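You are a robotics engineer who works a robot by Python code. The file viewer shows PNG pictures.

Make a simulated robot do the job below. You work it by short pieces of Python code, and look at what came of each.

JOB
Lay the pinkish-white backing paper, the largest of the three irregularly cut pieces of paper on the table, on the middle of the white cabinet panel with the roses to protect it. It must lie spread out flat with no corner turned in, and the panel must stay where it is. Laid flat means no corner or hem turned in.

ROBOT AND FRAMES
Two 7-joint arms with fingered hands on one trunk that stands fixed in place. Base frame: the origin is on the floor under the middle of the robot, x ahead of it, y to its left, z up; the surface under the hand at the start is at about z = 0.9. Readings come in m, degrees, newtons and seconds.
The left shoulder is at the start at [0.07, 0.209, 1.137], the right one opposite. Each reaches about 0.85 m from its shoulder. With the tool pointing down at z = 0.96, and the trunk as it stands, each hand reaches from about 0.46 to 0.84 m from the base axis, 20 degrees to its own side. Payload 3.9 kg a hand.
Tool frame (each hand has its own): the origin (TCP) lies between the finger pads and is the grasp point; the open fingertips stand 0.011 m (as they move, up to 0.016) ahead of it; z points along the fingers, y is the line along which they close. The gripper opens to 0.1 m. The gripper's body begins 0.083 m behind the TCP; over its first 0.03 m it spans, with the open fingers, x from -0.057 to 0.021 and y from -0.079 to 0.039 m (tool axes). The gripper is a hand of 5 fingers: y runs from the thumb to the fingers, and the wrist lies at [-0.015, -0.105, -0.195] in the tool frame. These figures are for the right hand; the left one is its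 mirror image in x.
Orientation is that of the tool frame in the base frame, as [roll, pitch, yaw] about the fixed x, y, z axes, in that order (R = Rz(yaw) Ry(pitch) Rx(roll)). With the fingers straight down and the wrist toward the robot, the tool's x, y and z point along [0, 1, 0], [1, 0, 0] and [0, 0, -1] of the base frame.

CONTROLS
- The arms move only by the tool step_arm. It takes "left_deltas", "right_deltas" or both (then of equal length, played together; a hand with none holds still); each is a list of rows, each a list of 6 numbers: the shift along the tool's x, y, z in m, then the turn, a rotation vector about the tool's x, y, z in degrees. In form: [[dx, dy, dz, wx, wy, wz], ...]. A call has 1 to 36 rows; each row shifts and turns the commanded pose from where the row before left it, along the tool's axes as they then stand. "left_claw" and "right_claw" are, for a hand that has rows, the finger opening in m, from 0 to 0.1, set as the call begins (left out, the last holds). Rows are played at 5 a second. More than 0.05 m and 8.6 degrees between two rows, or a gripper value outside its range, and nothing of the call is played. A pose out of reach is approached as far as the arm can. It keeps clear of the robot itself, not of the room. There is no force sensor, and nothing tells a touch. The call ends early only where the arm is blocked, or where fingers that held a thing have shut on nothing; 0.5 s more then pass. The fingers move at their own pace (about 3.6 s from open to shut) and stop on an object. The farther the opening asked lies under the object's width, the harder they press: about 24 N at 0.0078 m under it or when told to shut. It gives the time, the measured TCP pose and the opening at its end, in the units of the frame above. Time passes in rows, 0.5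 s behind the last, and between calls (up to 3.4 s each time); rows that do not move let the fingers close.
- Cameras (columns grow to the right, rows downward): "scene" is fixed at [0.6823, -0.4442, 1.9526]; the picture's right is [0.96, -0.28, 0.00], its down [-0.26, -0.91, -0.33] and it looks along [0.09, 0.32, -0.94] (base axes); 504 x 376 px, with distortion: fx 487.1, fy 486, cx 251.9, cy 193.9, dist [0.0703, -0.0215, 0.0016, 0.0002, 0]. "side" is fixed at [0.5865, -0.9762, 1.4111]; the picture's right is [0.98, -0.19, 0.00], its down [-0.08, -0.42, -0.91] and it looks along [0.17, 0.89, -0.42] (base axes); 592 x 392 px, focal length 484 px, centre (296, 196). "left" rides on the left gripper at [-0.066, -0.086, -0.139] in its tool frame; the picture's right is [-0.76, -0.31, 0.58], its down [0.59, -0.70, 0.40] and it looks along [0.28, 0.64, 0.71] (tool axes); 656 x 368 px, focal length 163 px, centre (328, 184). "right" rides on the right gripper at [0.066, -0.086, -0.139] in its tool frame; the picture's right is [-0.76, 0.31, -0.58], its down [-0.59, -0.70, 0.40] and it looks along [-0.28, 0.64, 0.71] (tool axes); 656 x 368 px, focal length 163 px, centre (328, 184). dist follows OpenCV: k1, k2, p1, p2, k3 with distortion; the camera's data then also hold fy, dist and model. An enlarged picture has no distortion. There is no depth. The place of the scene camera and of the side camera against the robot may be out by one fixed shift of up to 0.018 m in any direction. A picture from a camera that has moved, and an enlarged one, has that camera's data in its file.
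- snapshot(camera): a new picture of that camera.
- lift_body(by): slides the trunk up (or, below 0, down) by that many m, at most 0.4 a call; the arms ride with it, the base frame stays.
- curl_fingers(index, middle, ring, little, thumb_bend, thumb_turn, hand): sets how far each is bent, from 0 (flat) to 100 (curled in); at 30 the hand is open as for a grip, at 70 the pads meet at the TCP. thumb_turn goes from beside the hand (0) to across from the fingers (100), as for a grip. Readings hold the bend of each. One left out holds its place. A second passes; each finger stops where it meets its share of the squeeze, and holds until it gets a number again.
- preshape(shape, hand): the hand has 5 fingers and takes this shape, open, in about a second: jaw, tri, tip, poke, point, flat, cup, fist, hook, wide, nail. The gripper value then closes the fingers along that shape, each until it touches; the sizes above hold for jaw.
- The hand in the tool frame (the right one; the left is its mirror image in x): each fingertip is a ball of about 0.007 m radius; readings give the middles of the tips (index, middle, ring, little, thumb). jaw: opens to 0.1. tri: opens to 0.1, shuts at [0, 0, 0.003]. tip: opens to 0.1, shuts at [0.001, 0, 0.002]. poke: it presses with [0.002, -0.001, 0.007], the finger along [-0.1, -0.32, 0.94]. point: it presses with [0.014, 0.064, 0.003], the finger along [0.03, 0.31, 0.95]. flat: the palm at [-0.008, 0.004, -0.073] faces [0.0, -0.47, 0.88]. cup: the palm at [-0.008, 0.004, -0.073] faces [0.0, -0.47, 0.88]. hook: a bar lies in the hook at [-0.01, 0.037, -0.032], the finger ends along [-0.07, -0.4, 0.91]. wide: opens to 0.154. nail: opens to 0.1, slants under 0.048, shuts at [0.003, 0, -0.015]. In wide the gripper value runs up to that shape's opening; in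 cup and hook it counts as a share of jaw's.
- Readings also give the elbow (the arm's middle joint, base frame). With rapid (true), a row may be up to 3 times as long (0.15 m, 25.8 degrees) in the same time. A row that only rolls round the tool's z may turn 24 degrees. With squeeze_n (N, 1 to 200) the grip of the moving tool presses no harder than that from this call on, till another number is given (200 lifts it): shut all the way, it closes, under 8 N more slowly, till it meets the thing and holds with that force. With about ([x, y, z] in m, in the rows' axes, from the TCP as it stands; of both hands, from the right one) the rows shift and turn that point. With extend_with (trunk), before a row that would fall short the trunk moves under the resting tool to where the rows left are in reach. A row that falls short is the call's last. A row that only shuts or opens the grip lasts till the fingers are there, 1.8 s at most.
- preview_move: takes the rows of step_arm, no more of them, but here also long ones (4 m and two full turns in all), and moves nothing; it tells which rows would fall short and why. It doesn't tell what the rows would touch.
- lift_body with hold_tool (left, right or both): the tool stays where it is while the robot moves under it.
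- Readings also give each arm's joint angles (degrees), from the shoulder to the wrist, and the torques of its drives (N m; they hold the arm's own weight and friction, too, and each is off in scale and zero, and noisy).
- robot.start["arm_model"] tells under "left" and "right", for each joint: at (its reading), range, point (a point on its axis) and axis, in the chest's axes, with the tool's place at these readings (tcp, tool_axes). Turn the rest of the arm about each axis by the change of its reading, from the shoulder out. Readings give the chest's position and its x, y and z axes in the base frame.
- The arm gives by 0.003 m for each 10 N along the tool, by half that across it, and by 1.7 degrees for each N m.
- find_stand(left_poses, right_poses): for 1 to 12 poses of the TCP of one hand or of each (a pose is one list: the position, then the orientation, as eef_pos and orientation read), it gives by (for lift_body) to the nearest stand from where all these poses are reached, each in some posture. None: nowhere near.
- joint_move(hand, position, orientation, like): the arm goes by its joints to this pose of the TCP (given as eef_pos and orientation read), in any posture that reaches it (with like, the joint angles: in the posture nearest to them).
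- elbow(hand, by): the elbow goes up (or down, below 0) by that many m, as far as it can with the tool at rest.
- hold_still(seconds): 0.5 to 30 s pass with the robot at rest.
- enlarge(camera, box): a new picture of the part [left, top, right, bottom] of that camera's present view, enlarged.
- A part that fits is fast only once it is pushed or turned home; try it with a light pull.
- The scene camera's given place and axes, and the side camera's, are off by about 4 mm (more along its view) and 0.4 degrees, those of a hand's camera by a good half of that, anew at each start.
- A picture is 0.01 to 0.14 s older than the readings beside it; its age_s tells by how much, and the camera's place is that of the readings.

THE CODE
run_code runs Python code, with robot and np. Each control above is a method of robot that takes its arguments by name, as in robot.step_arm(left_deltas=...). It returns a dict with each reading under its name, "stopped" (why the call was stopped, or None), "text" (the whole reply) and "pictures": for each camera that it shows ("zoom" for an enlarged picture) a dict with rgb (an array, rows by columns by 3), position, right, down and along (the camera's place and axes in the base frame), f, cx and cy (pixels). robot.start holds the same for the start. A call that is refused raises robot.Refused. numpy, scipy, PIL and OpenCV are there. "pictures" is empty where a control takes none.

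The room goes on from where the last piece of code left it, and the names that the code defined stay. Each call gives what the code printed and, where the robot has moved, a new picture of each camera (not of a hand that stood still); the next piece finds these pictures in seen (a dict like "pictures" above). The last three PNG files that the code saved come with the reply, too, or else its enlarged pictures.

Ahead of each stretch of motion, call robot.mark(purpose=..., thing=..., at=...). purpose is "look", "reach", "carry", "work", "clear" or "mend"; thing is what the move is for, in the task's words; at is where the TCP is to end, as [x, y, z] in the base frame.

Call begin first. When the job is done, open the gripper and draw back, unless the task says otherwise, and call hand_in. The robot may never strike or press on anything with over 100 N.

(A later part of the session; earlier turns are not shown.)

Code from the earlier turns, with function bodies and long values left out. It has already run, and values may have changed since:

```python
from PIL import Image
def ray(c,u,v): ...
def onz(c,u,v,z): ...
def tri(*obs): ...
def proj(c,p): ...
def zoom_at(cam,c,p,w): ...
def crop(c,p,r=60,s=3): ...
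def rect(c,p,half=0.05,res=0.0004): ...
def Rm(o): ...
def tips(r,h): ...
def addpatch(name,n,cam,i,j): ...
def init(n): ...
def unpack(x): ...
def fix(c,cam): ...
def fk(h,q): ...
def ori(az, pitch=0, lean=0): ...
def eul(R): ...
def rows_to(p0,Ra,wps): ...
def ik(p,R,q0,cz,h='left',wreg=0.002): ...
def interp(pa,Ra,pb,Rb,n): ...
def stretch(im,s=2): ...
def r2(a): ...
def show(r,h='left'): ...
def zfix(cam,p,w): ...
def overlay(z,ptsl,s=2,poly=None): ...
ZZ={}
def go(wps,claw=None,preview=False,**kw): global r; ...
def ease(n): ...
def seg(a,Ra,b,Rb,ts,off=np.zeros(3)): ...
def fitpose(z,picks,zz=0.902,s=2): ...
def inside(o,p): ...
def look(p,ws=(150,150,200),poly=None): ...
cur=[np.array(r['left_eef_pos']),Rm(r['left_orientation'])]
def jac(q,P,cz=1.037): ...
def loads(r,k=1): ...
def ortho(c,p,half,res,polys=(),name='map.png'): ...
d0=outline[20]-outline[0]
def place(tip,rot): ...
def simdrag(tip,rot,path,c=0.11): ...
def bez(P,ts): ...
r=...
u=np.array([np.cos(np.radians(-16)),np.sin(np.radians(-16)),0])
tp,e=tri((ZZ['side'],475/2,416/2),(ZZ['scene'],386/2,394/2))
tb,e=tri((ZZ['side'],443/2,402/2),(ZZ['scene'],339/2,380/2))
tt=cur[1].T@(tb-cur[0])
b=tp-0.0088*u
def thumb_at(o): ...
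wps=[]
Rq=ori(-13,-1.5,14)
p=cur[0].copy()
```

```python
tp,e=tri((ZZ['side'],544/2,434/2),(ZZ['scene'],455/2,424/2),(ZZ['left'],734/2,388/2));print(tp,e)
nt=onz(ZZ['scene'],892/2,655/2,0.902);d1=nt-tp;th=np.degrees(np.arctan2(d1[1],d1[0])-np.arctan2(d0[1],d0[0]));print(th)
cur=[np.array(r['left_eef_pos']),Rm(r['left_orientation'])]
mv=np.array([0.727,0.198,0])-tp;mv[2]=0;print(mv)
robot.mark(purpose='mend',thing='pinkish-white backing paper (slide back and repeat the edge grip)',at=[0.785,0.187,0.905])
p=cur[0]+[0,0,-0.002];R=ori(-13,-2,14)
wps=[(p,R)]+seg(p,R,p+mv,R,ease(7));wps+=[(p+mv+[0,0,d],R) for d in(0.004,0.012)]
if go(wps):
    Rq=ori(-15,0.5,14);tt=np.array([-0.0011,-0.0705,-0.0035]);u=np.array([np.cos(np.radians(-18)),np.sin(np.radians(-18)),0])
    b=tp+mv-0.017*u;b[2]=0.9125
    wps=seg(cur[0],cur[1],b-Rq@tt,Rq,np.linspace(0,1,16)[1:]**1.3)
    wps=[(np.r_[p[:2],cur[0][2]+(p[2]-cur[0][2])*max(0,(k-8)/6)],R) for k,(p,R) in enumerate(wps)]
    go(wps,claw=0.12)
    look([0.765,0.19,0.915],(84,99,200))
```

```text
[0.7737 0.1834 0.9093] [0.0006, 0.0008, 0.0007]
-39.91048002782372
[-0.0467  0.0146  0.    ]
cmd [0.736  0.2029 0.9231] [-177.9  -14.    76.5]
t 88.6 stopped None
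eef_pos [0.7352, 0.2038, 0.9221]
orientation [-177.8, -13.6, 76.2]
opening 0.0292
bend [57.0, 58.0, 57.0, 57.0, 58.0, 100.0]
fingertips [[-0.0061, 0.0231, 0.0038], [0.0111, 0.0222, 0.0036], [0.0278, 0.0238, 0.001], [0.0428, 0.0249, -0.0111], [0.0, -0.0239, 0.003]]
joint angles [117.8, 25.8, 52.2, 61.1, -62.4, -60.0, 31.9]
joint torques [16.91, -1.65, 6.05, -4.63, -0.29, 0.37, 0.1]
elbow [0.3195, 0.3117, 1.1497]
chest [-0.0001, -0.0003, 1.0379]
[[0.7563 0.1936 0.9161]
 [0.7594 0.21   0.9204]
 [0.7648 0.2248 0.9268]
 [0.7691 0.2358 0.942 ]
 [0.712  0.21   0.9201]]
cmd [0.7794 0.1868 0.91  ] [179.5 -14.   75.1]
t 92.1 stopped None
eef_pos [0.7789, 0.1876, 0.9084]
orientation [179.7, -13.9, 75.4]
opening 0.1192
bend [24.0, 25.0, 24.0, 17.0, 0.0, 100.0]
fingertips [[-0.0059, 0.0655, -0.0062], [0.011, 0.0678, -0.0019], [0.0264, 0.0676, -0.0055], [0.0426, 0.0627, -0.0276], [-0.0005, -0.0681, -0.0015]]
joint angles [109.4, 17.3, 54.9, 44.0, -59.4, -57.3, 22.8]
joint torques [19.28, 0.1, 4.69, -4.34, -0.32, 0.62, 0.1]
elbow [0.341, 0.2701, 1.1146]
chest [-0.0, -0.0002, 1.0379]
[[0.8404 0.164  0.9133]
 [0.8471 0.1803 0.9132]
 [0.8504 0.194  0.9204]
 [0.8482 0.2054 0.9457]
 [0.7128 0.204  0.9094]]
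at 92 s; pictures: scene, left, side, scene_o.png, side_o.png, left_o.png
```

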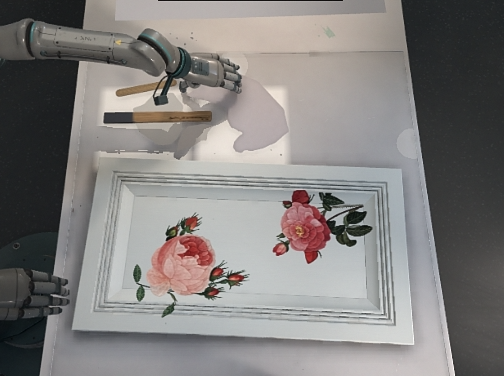

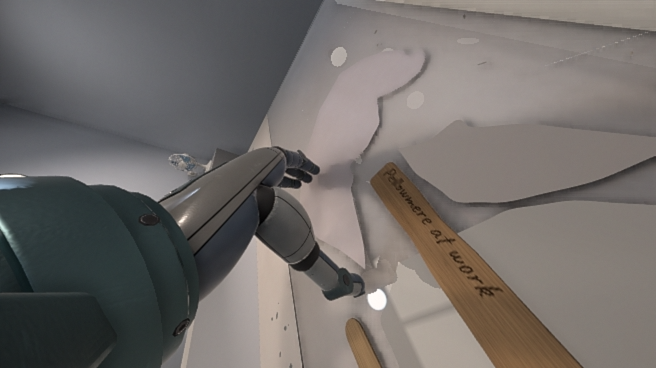

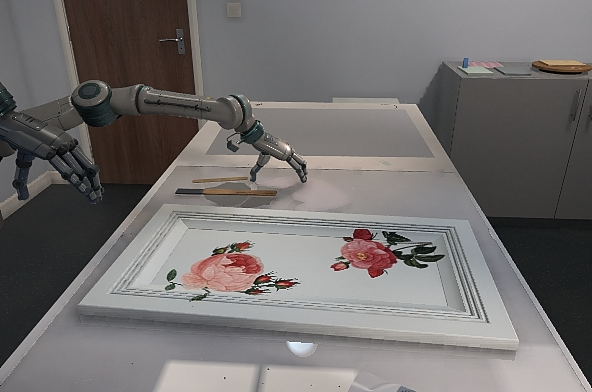

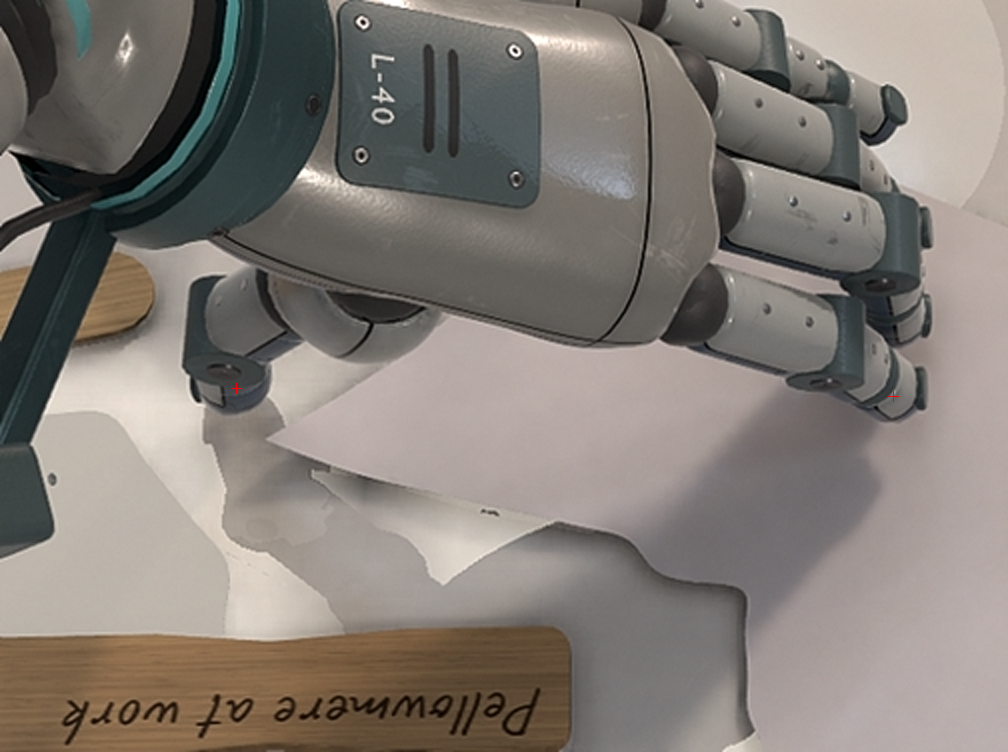

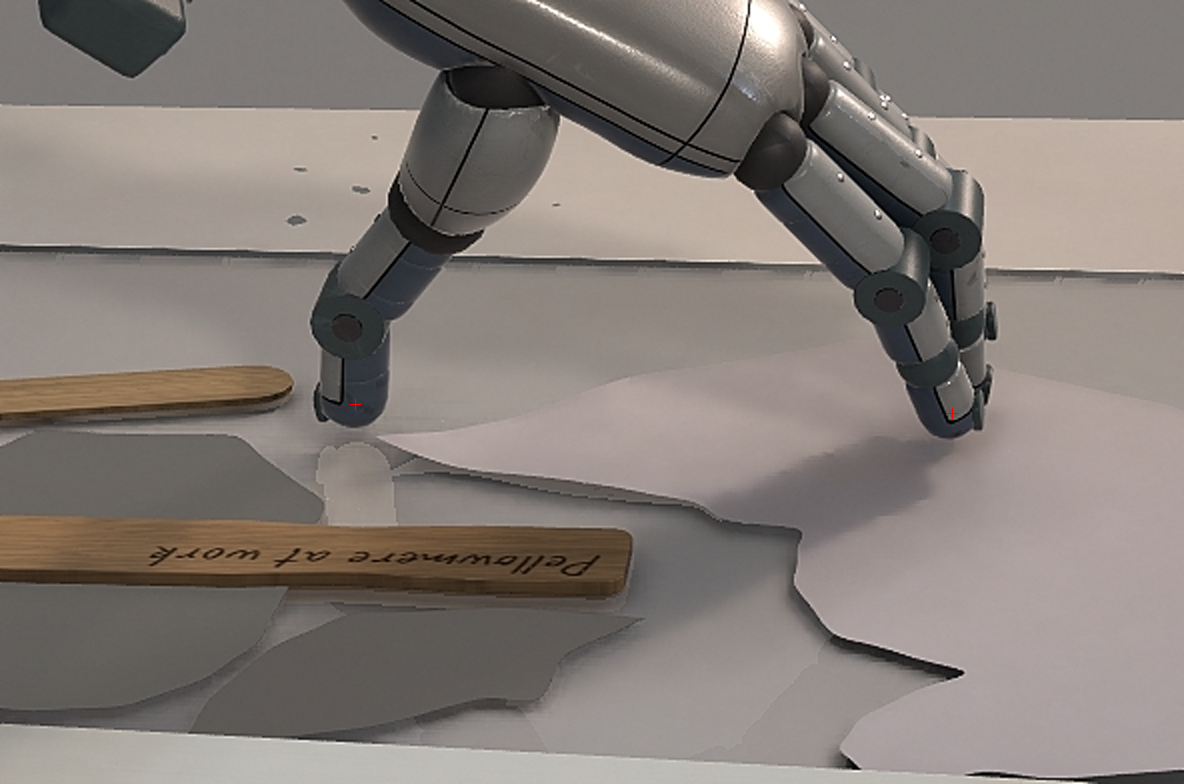

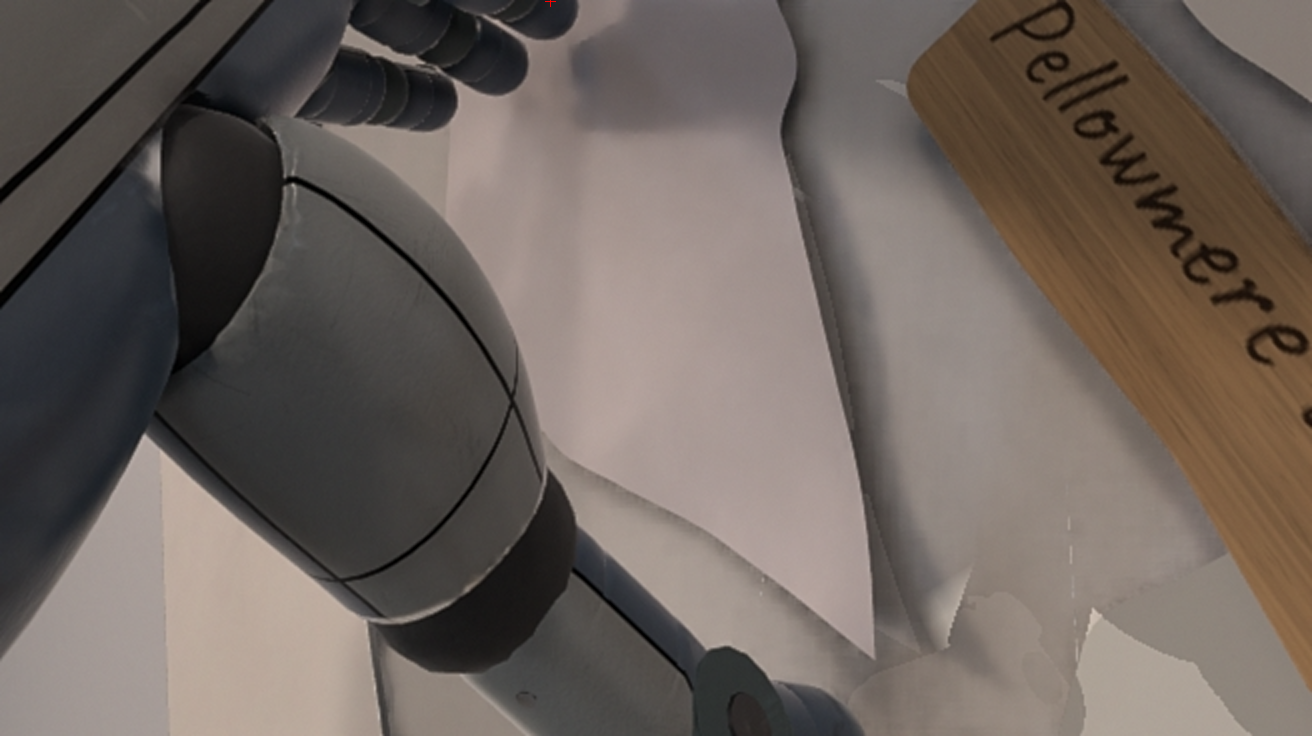

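```python
tp,e=tri((ZZ['side'],373/2,436/2),(ZZ['scene'],264/2,439/2),(ZZ['left'],876/2,662/2));print(tp,e)
nt=onz(ZZ['scene'],746/2,592/2,0.902);d1=nt-tp;th=np.degrees(np.arctan2(d1[1],d1[0])-np.arctan2(d0[1],d0[0]));print(th)
tb,e=tri((ZZ['side'],355/2,396/2),(ZZ['scene'],234/2,380/2));print('thumb seen',tb,e,cur[1].T@(tb-cur[0]))
Rq=ori(-8,0.2,14);u=np.array([np.cos(np.radians(-9)),np.sin(np.radians(-9)),0])
b=tp-0.0088*u;b[2]=0.9072;a=cur[0]+cur[1]@tt
robot.mark(purpose='reach',thing='pinkish-white backing paper (edge grip on its raised corner)',at=[float(v) for v in b-Rq@tt])
m=b-0.005*u+[0,0.003,0.004]
wps=seg(a,cur[1],a+[-0.005,-0.002,0],cur[1],[1],tt)+seg(a+[-0.005,-0.002,0],cur[1],m,Rq,[.55,1],tt)+seg(m,Rq,b-0.004*u,Rq,[.6,1],tt)+seg(b-0.004*u,Rq,b,Rq,[.5,1],tt)
go(wps)
look([0.755,0.19,0.915],(84,99,200))
```

```text
[0.716  0.1918 0.9075] [0.0011, 0.0007, 0.0014]
-29.34889208205318
thumb seen [0.7128 0.2051 0.911 ] [0.0, 0.0] [ 0.0008 -0.0691 -0.0015]
cmd [0.7774 0.1853 0.9043] [179.8 -14.   82. ]
t 93.7 stopped None
eef_pos [0.7765, 0.1876, 0.9042]
orientation [179.9, -13.8, 82.0]
opening 0.1192
bend [24.0, 25.0, 24.0, 17.0, 0.0, 100.0]
fingertips [[-0.0059, 0.0655, -0.0062], [0.011, 0.0678, -0.0019], [0.0264, 0.0676, -0.0055], [0.0426, 0.0627, -0.0276], [-0.0005, -0.0681, -0.0015]]
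joint angles [109.5, 15.9, 53.8, 44.1, -62.7, -59.8, 33.1]
joint torques [17.43, -0.83, 4.72, -4.4, -0.11, 0.54, 0.11]
elbow [0.3431, 0.2647, 1.1162]
chest [-0.0003, -0.0003, 1.0381]
[[0.8403 0.1713 0.9089]
 [0.8451 0.1883 0.9088]
 [0.8468 0.2023 0.916 ]
 [0.8434 0.2133 0.9413]
 [0.7089 0.1963 0.9054]]
at 94 s; pictures: scene, left, side, scene_o.png, side_o.png, left_o.png
```

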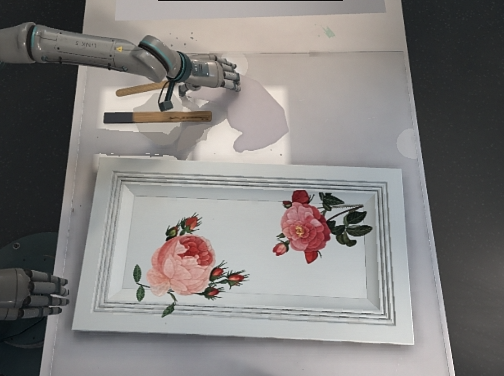

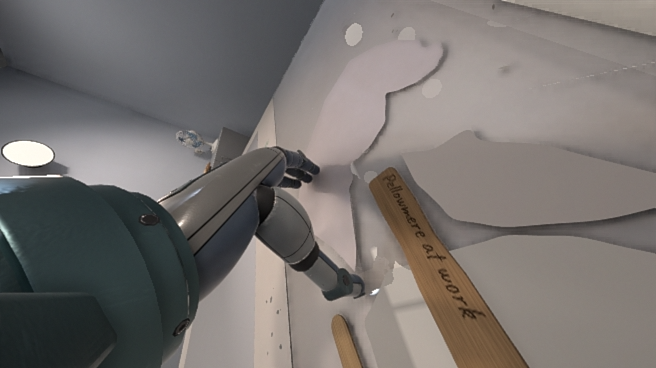

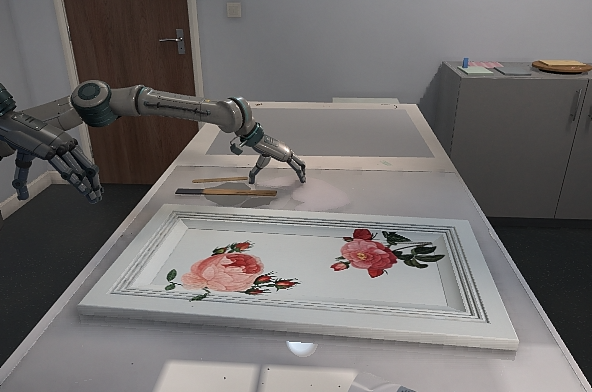

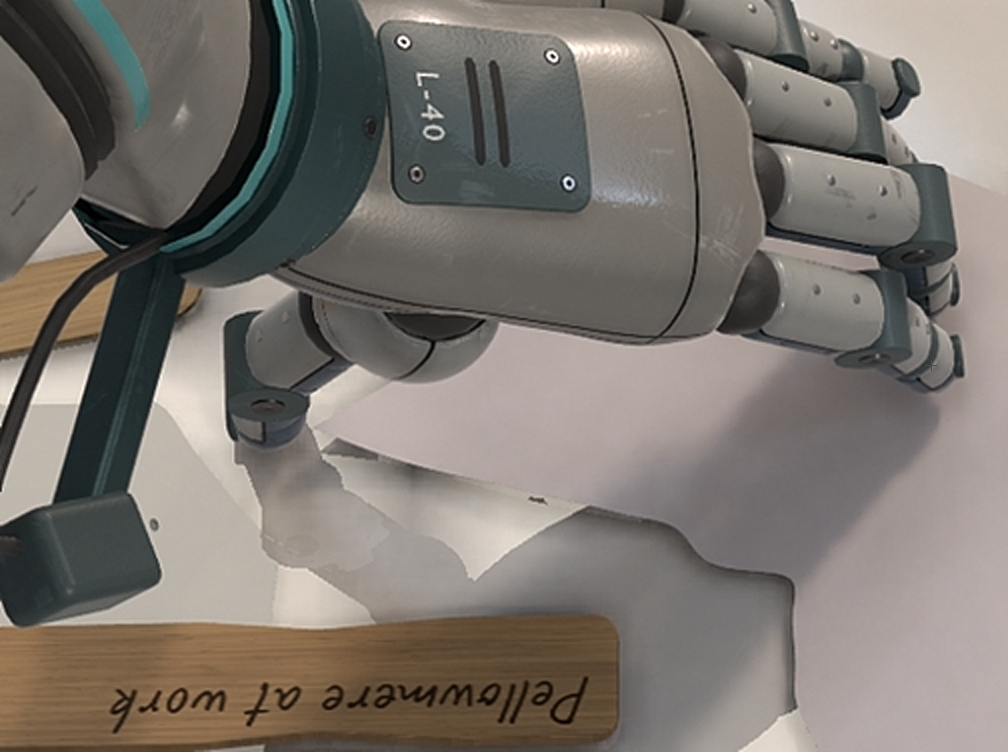

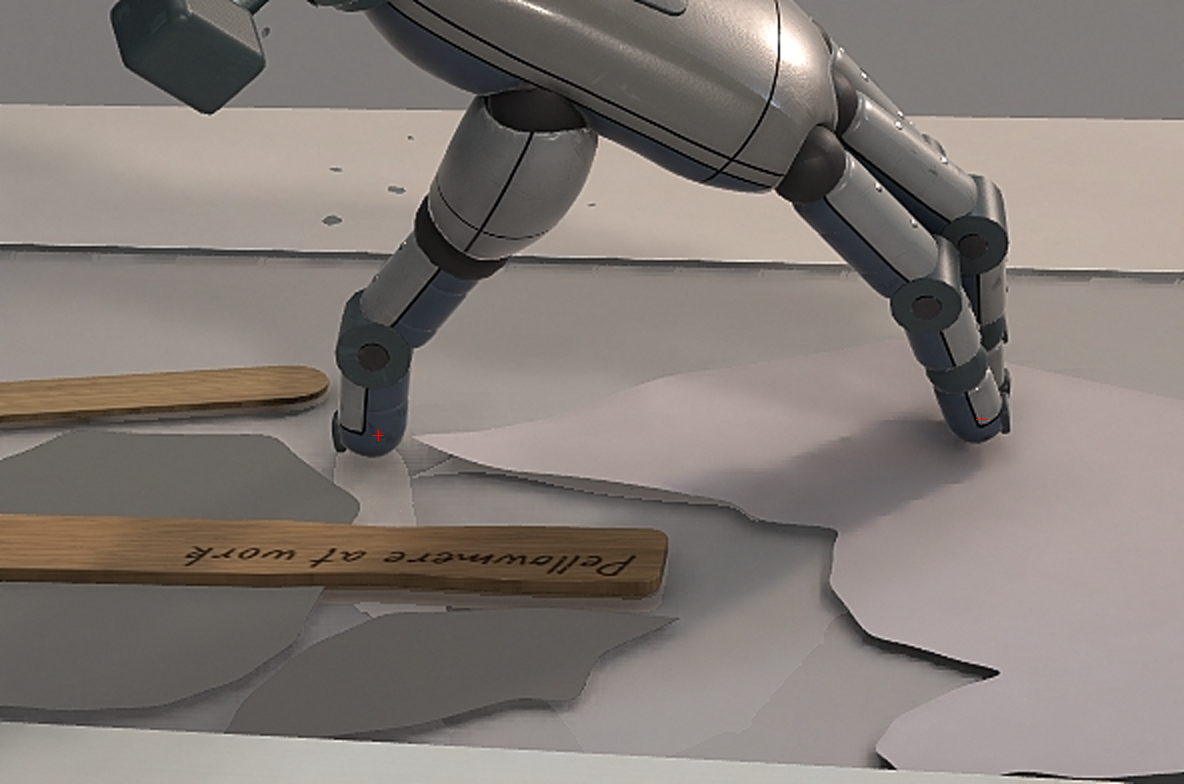

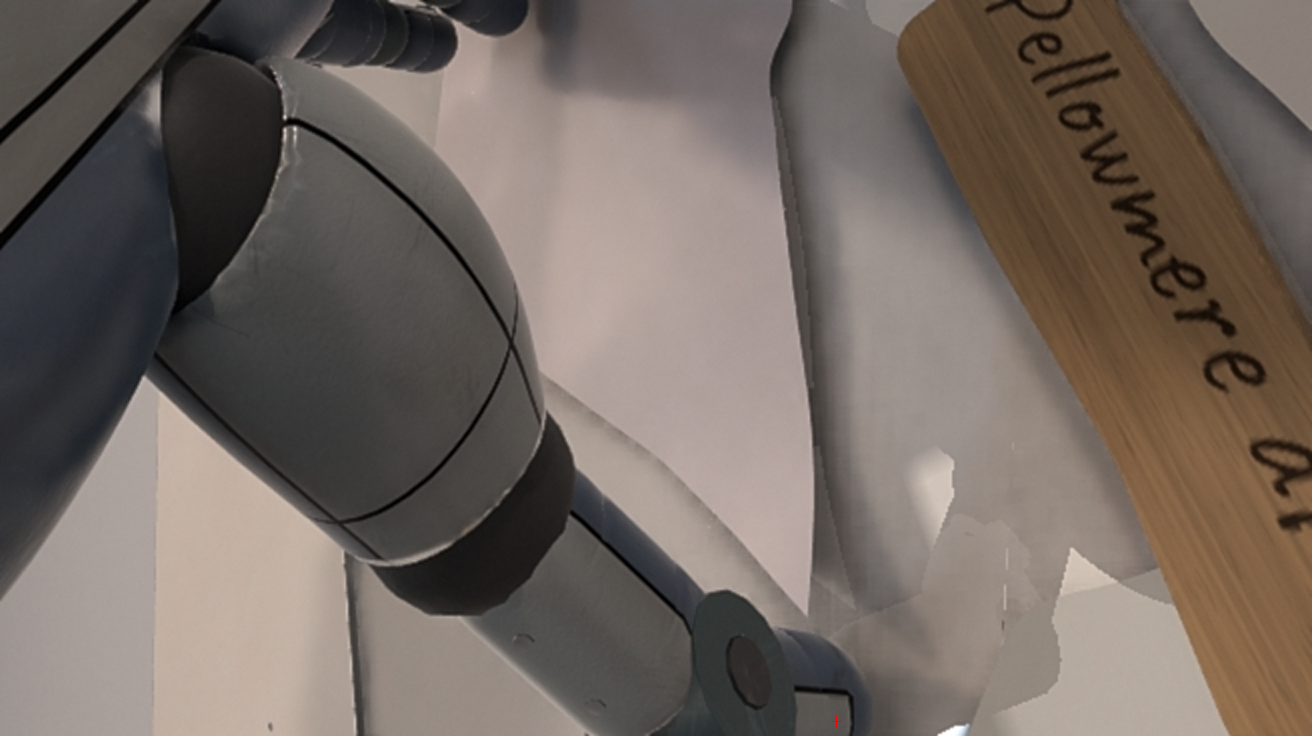

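```python
wps=[]
for k in range(1,13):
    o=max(0.055,0.12-0.0056*k);R=ori(-8,min(4,0.2+1.7*k),14);hz=np.interp(k,[0,3,8,12],[0.9072,0.9085,0.9105,0.9115])
    p=cur[0]+0.0015*u;p[2]=hz-(R@thumb_at(o))[2];wps.append((p,R))
go(wps,claw=0.055)
look([0.77,0.19,0.915],(84,99,200))
```

```text
cmd [0.7788 0.185  0.9174] [175.9 -14.   83. ]
t 96.1 stopped None
eef_pos [0.7781, 0.1872, 0.917]
orientation [175.9, -13.8, 83.3]
opening 0.0561
bend [48.0, 48.0, 48.0, 48.0, 48.0, 100.0]
fingertips [[-0.0064, 0.0336, 0.0038], [0.0112, 0.0355, 0.0037], [0.0274, 0.0347, 0.0004], [0.0425, 0.0357, -0.0135], [-0.0001, -0.035, 0.0029]]
joint angles [112.9, 17.8, 51.2, 50.0, -66.7, -55.3, 37.6]
joint torques [18.42, -0.59, 5.12, -5.09, -0.31, 0.41, 0.09]
elbow [0.3372, 0.2756, 1.1284]
chest [-0.0, -0.0002, 1.0381]
[[0.811  0.1774 0.9141]
 [0.8148 0.1941 0.9186]
 [0.8155 0.2091 0.9256]
 [0.8169 0.2204 0.9427]
 [0.7438 0.1924 0.9117]]
at 96 s; pictures: scene, left, side, scene_o.png, side_o.png, left_o.png
```

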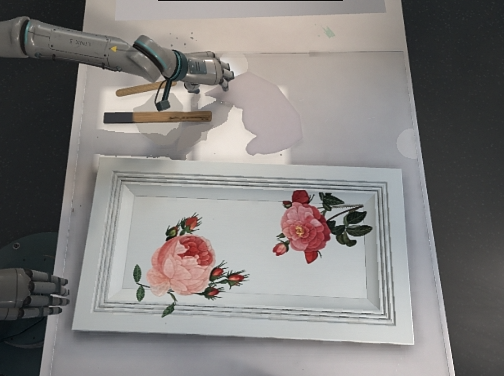

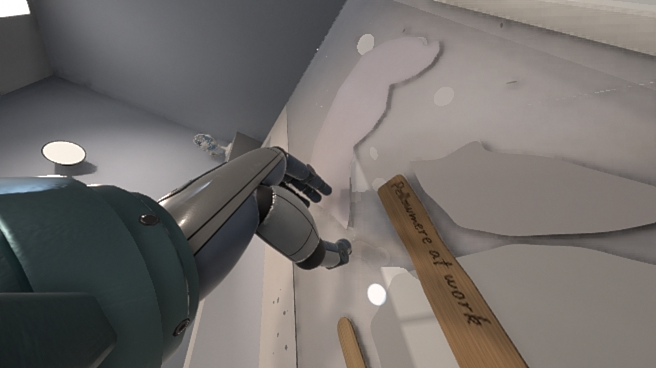

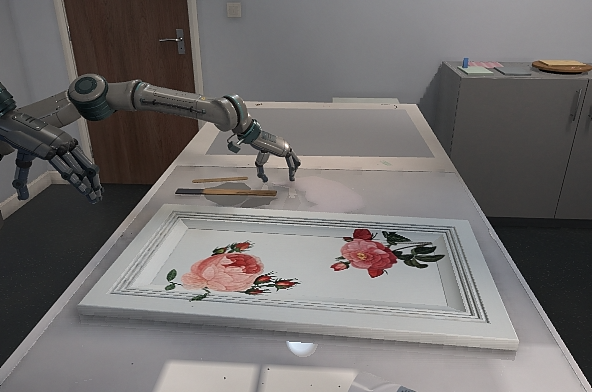

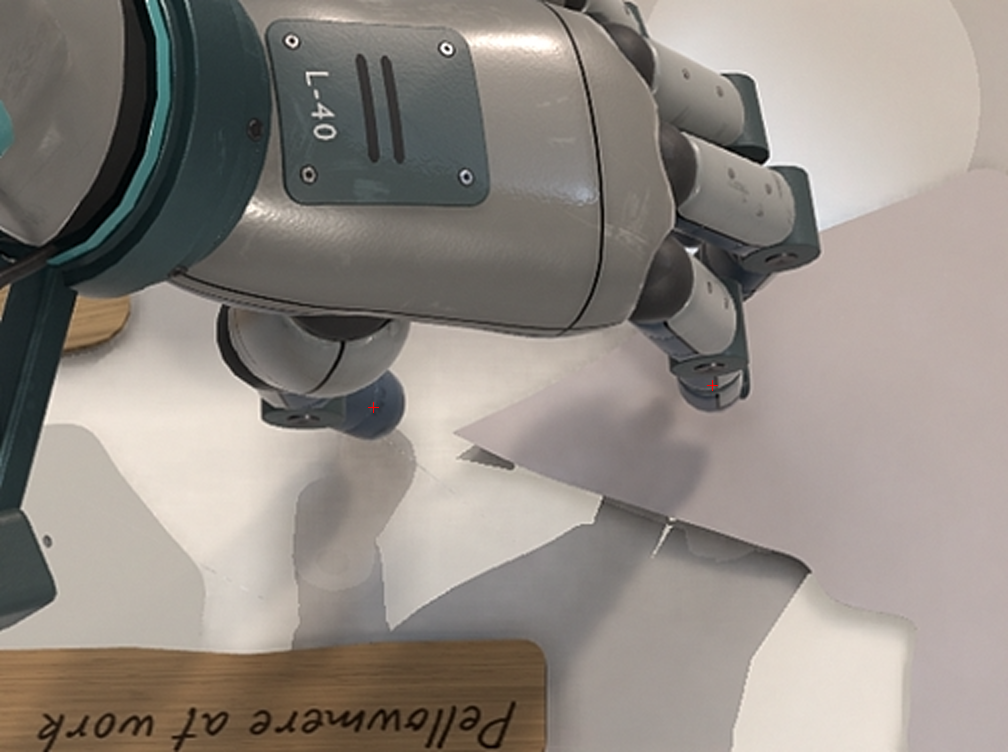

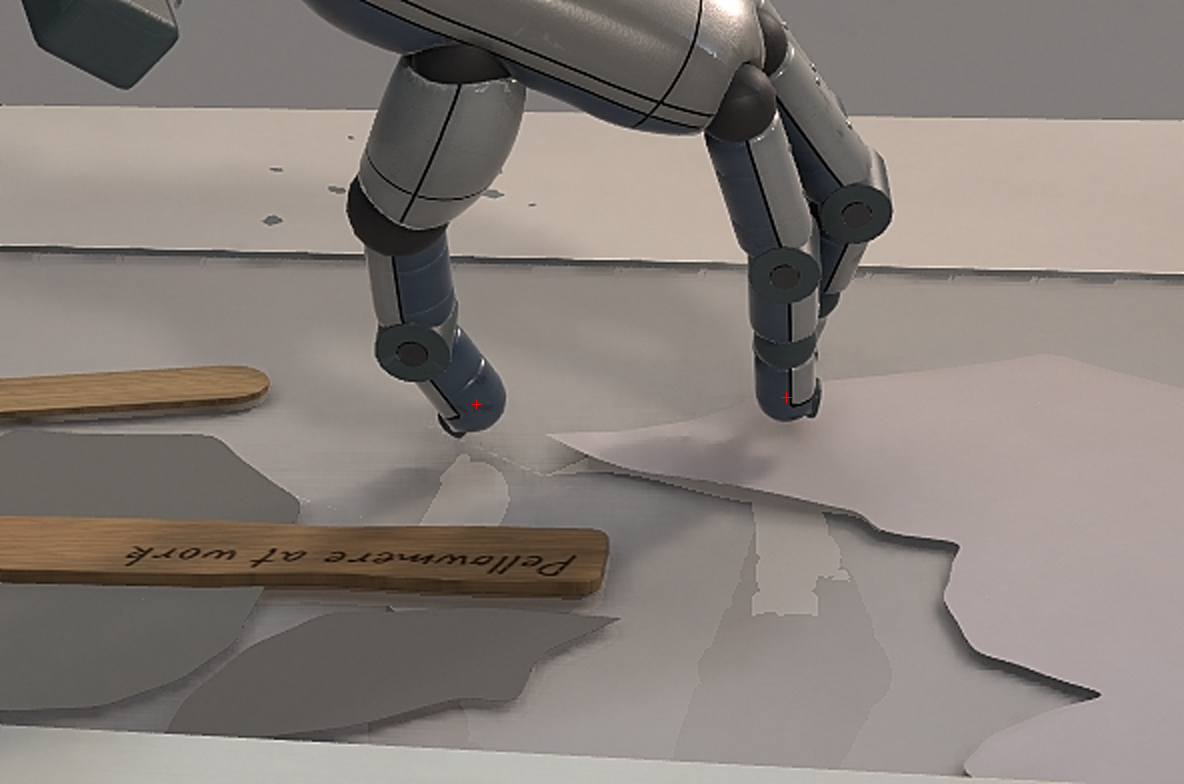

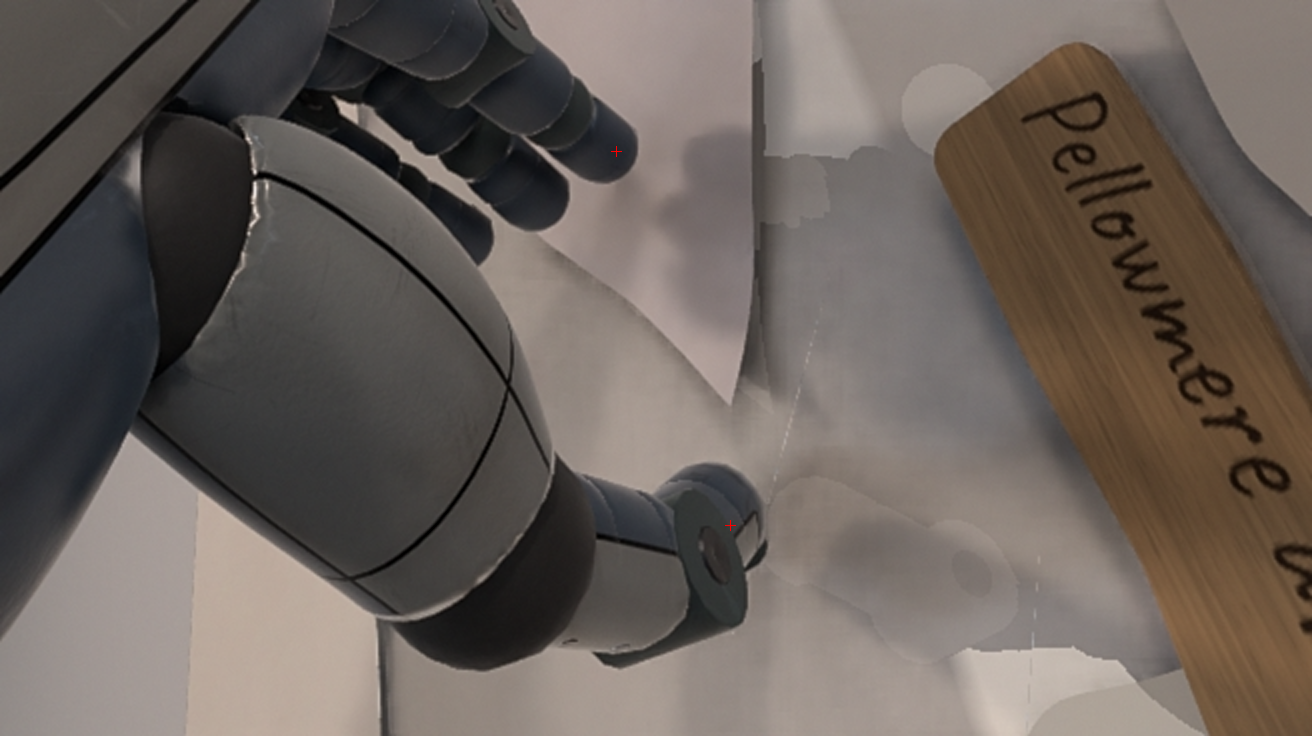

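```python
tp,e=tri((ZZ['side'],545/2,434/2),(ZZ['scene'],453/2,433/2));print(tp,e)
robot.mark(purpose='mend',thing='pinkish-white backing paper (slide back and repeat the edge grip)',at=[0.785,0.187,0.905])
r=robot.curl_fingers(index=49,hand='left')
R=ori(-8,-1.5,14);p=cur[0].copy();p[2]=0.911
go(seg(cur[0],cur[1],p,R,[.35,.75,1,1]))
look([0.77,0.19,0.915],(84,99,0))
```

```text
[0.7581 0.1856 0.9063] [0.0002, 0.0002]
cmd [0.7788 0.185  0.911 ] [-178.5  -14.    81.6]
t 98.3 stopped None
eef_pos [0.7809, 0.1873, 0.9134]
orientation [-179.0, -13.8, 81.6]
opening 0.0544
bend [49.0, 48.0, 48.0, 48.0, 48.0, 100.0]
fingertips [[-0.0056, 0.0338, 0.0041], [0.0112, 0.0355, 0.0037], [0.0274, 0.0347, 0.0004], [0.0425, 0.0357, -0.0135], [-0.0002, -0.0365, 0.0026]]
joint angles [108.2, 13.3, 55.1, 38.1, -59.1, -63.1, 29.7]
joint torques [15.83, 0.1, 3.09, -3.4, -0.06, -0.05, 0.04]
elbow [0.3469, 0.253, 1.1114]
chest [0.0002, -0.0009, 1.0372]
[[0.8136 0.1781 0.9075]
 [0.8177 0.1939 0.9119]
 [0.8191 0.2088 0.919 ]
 [0.822  0.2198 0.936 ]
 [0.7448 0.1929 0.9114]]
at 98 s; pictures: scene, left, side, scene_o.png, side_o.png
```

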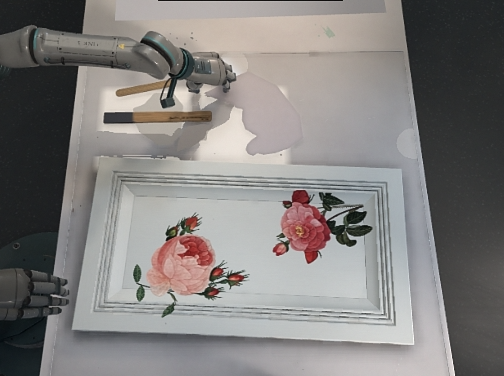

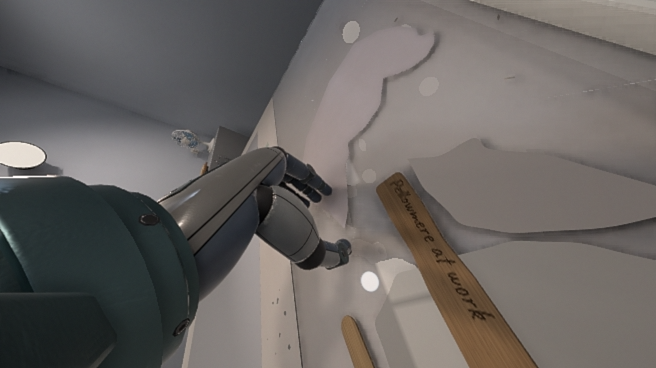

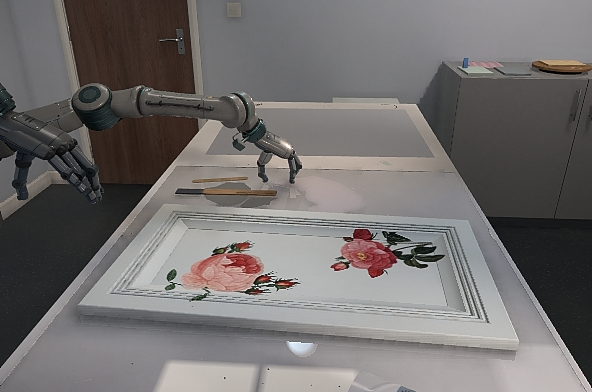

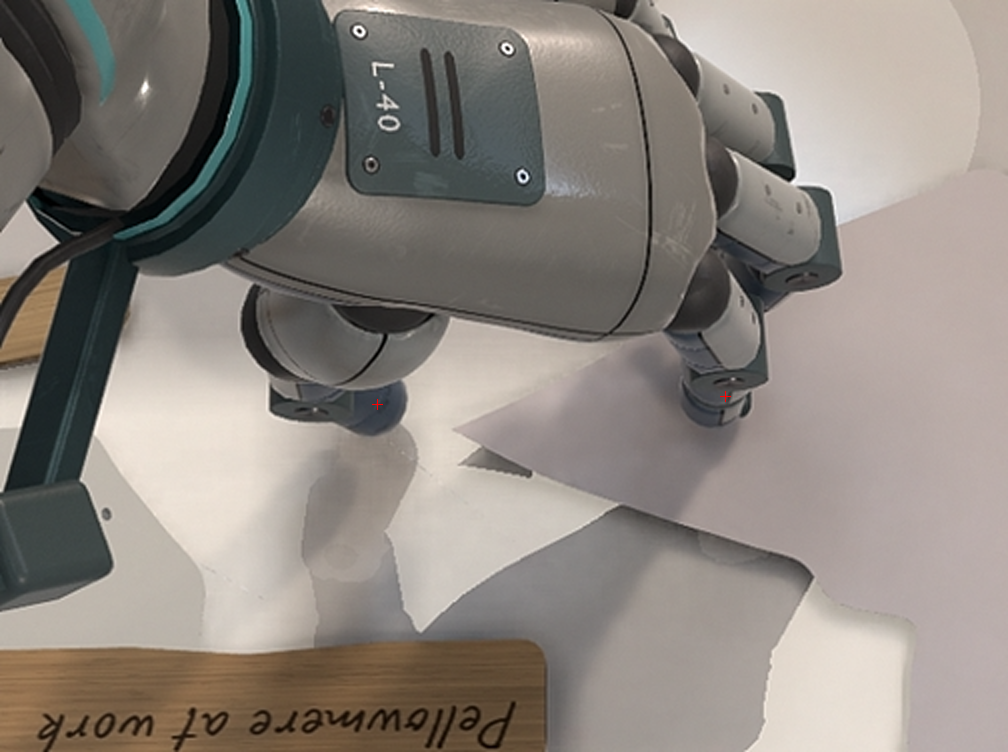

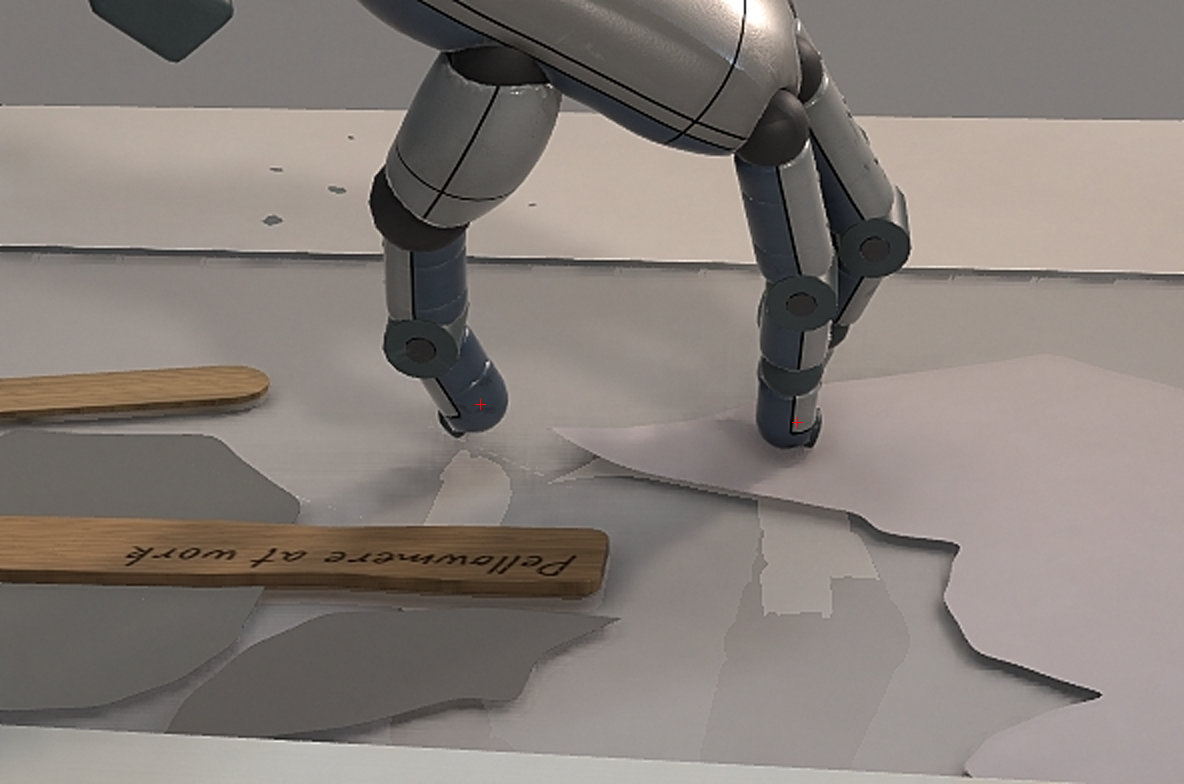

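```python
nt=onz(ZZ['scene'],916/2,624/2,0.902);d1=nt-tp;th=np.degrees(np.arctan2(d1[1],d1[0])-np.arctan2(d0[1],d0[0]))
mv=np.array([-0.037,0.011,0]);f0=np.array([0.812,0.177])
tn,thn=simdrag(tp,th,np.linspace(f0,f0+mv[:2],10),0.085)[-1];print(th,tn,thn)
p,R=cur
wps=seg(p,R,p+mv,R,ease(6));wps+=[(p+mv+[0,0,d],R) for d in(0.004,0.012)]
if go(wps):
    Rq=ori(-11,0.5,14);u=np.array([np.cos(np.radians(-13)),np.sin(np.radians(-13)),0])
    b=np.r_[tn,0]-0.016*u;b[2]=0.9125
    wps=seg(cur[0],cur[1],b-Rq@tt,Rq,np.linspace(0,1,11)[1:]**1.3)
    wps=[(np.r_[p[:2],cur[0][2]+(p[2]-cur[0][2])*max(0,(k-4)/5)],R) for k,(p,R) in enumerate(wps)]
    go(wps,claw=0.12)
    look([0.755,0.19,0.915],(84,99,0))
```

```text
-35.07530208616517 [0.7205 0.1909] -29.06985194229116
cmd [0.7418 0.196  0.923 ] [-178.5  -14.    81.6]
t 100.3 stopped None
eef_pos [0.7409, 0.1988, 0.9223]
orientation [-178.4, -13.9, 81.5]
opening 0.052
bend [50.0, 48.0, 48.0, 48.0, 47.0, 100.0]
fingertips [[-0.0065, 0.0309, 0.0036], [0.0112, 0.0355, 0.0037], [0.0274, 0.0347, 0.0004], [0.0425, 0.0357, -0.0135], [-0.0002, -0.0365, 0.0026]]
joint angles [117.3, 23.0, 51.5, 59.0, -64.0, -61.7, 38.9]
joint torques [17.59, -1.24, 6.03, -4.93, -0.29, 0.3, 0.07]
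elbow [0.3236, 0.299, 1.1456]
chest [0.0005, -0.0008, 1.0374]
[[0.7706 0.1891 0.9164]
 [0.7777 0.2054 0.9204]
 [0.7792 0.2203 0.9276]
 [0.7822 0.2313 0.9446]
 [0.7048 0.2044 0.9207]]
cmd [0.7745 0.1829 0.91  ] [179.5 -14.   79.1]
t 102.8 stopped None
eef_pos [0.773, 0.1836, 0.9086]
orientation [179.6, -13.8, 79.2]
opening 0.1208
bend [25.0, 24.0, 24.0, 18.0, 0.0, 100.0]
fingertips [[-0.0059, 0.0642, -0.0057], [0.0115, 0.0668, -0.002], [0.0271, 0.0664, -0.0057], [0.0425, 0.0635, -0.0268], [0.0007, -0.068, -0.0026]]
joint angles [110.8, 17.3, 53.6, 46.9, -62.4, -58.1, 30.8]
joint torques [18.33, -0.69, 5.12, -4.66, -0.19, 0.55, 0.04]
elbow [0.3388, 0.2696, 1.123]
chest [0.0007, -0.0007, 1.0374]
[[0.8347 0.1645 0.9132]
 [0.8406 0.1815 0.9137]
 [0.8428 0.1956 0.921 ]
 [0.8417 0.2059 0.9452]
 [0.7062 0.1965 0.9108]]
at 103 s; pictures: scene, left, side, scene_o.png, side_o.png
```

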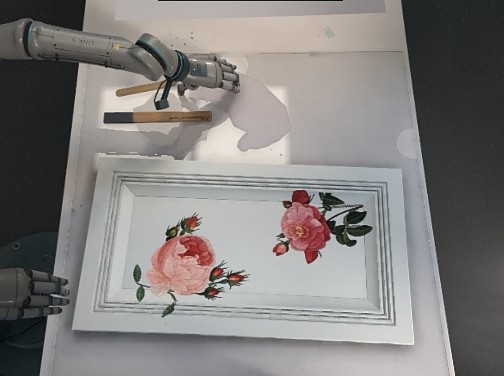

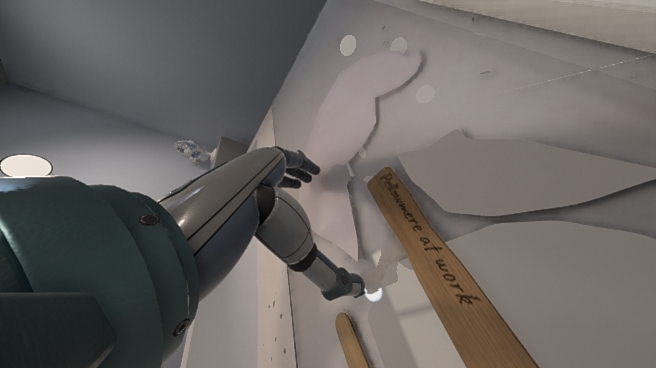

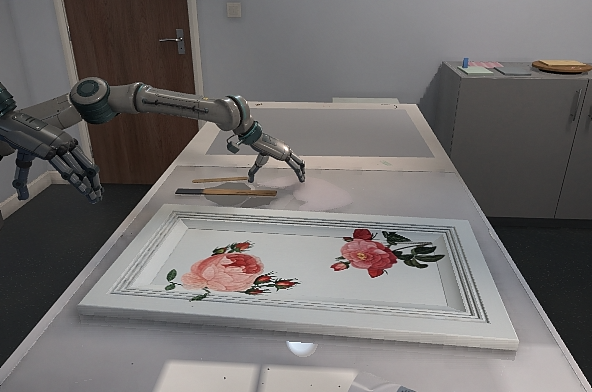

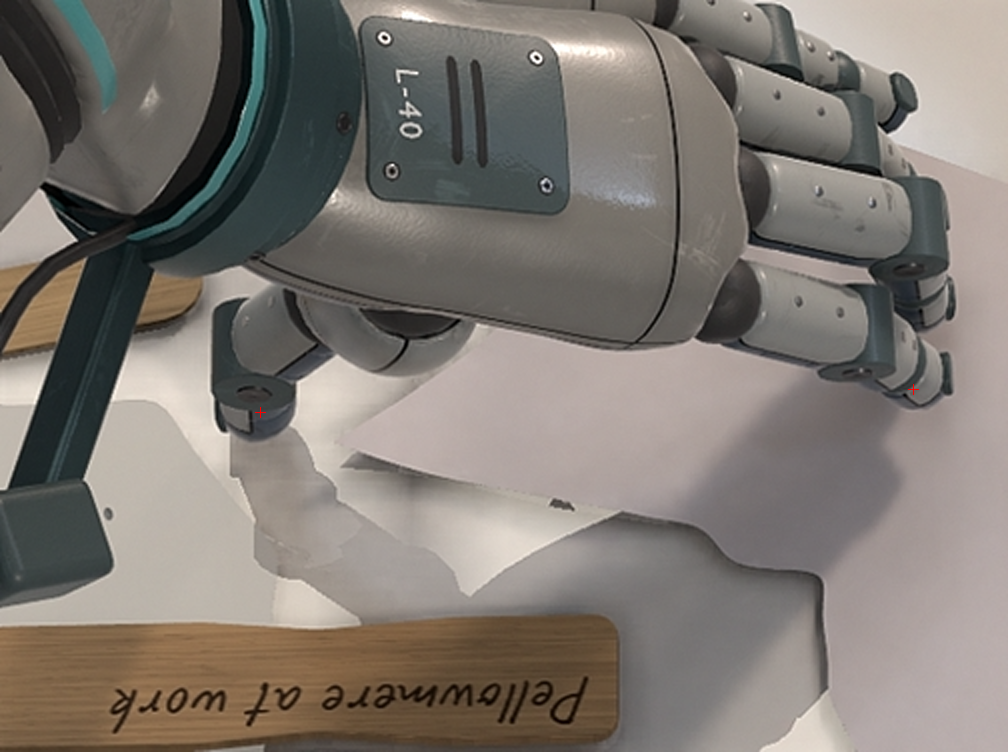

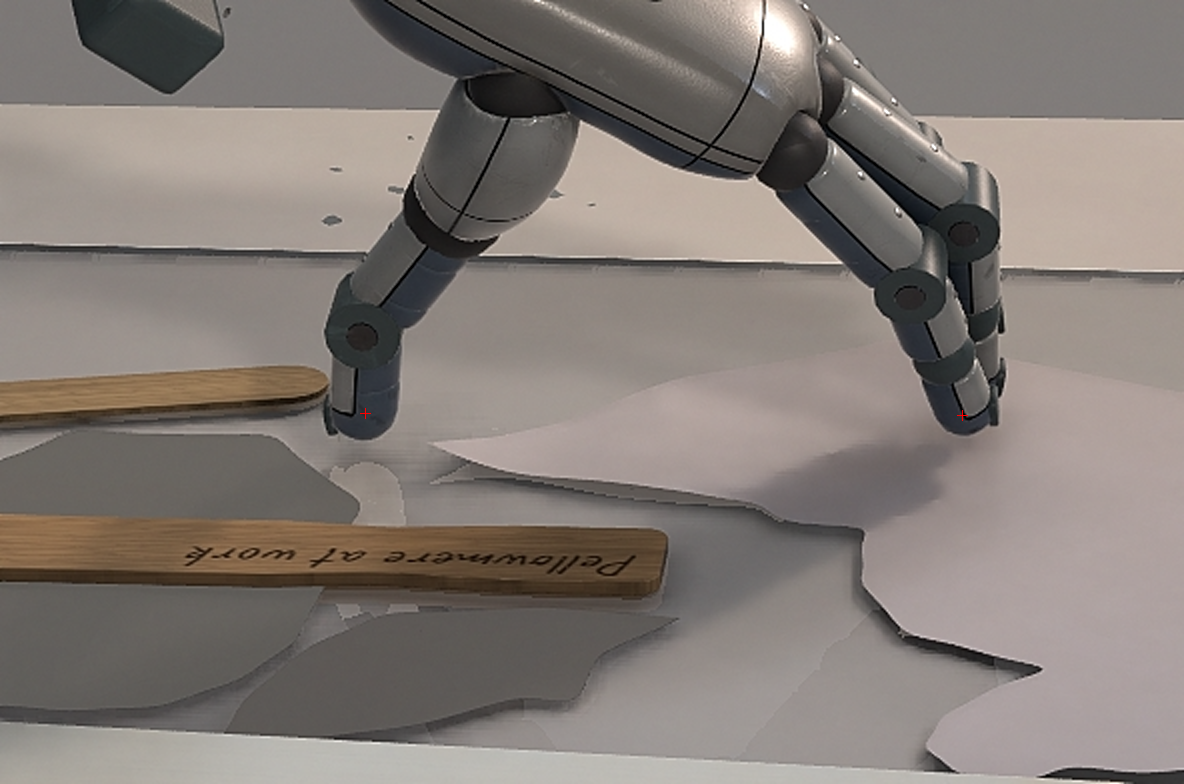

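```python
tp,e=tri((ZZ['side'],428/2,444/2),(ZZ['scene'],333/2,442/2));print(tp,e)
azq=-9;Rq=ori(azq,0.3,14);u=np.array([np.cos(np.radians(-10)),np.sin(np.radians(-10)),0])
b=tp-0.0092*u+[0,-0.0012,0];b[2]=0.9078;a=cur[0]+cur[1]@tt
robot.mark(purpose='reach',thing='pinkish-white backing paper (edge grip on its raised corner)',at=[float(v) for v in b-Rq@tt])
wps=seg(a,cur[1],b-0.003*u,Rq,[.3,.75,1],tt)+seg(b-0.003*u,Rq,b+0.001*u,Rq,[.5,1],tt)
wps+=seg(b+0.001*u,Rq,b+0.006*u+[0,0,0.005],ori(azq,3,14),[.3,.65,1],tt)
if go(wps,squeeze_n=6):
    look([0.755,0.19,0.915],(0,99,0));Image.open('side_o.png').save('touch.png')
    go(seg(cur[0],cur[1],cur[0]+[0,0,0.0045],cur[1],[.5,.9,1]),claw=0.1)
    look([0.755,0.19,0.915],(84,99,0))
```

```text
[0.719  0.1889 0.9057] [0.0, 0.0]
cmd [0.7858 0.1791 0.9134] [176.9 -14.   81.7]
t 104.7 stopped None
eef_pos [0.7851, 0.1816, 0.9124]
orientation [177.2, -13.8, 81.7]
opening 0.1198
bend [25.0, 24.0, 24.0, 18.0, 0.0, 100.0]
fingertips [[-0.0059, 0.0642, -0.0057], [0.0115, 0.0668, -0.002], [0.0271, 0.0664, -0.0057], [0.0425, 0.0635, -0.0268], [0.0003, -0.0682, -0.002]]
joint angles [110.2, 15.3, 52.5, 44.1, -63.4, -56.2, 32.5]
joint torques [18.84, 0.33, 4.7, -4.57, -0.29, 0.54, 0.04]
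elbow [0.3444, 0.2633, 1.1202]
chest [0.0007, -0.0007, 1.0374]
[[0.8471 0.1646 0.9196]
 [0.8525 0.1818 0.9203]
 [0.8539 0.196  0.9275]
 [0.8515 0.2064 0.9515]
 [0.7177 0.1921 0.9112]]
cmd [0.7858 0.1791 0.9179] [176.9 -14.   81.7]
t 105.8 stopped None
eef_pos [0.7857, 0.1808, 0.9155]
orientation [177.2, -13.7, 81.6]
opening 0.1024
bend [30.0, 30.0, 30.0, 30.0, 18.0, 98.0]
fingertips [[-0.006, 0.0563, -0.0001], [0.0117, 0.0573, 0.0035], [0.0271, 0.0581, -0.0005], [0.0425, 0.0544, -0.0206], [-0.0003, -0.0604, 0.0017]]
joint angles [110.4, 15.2, 52.6, 43.9, -62.9, -56.7, 32.3]
joint torques [19.2, -0.49, 4.65, -4.69, -0.3, 0.5, 0.1]
elbow [0.3438, 0.26, 1.1195]
chest [0.0007, -0.0007, 1.0374]
[[0.8404 0.1662 0.9168]
 [0.8442 0.1838 0.9176]
 [0.8468 0.1976 0.9252]
 [0.8437 0.2084 0.9481]
 [0.7262 0.1904 0.9109]]
at 106 s; pictures: scene, left, side, touch.png, scene_o.png, side_o.png
```

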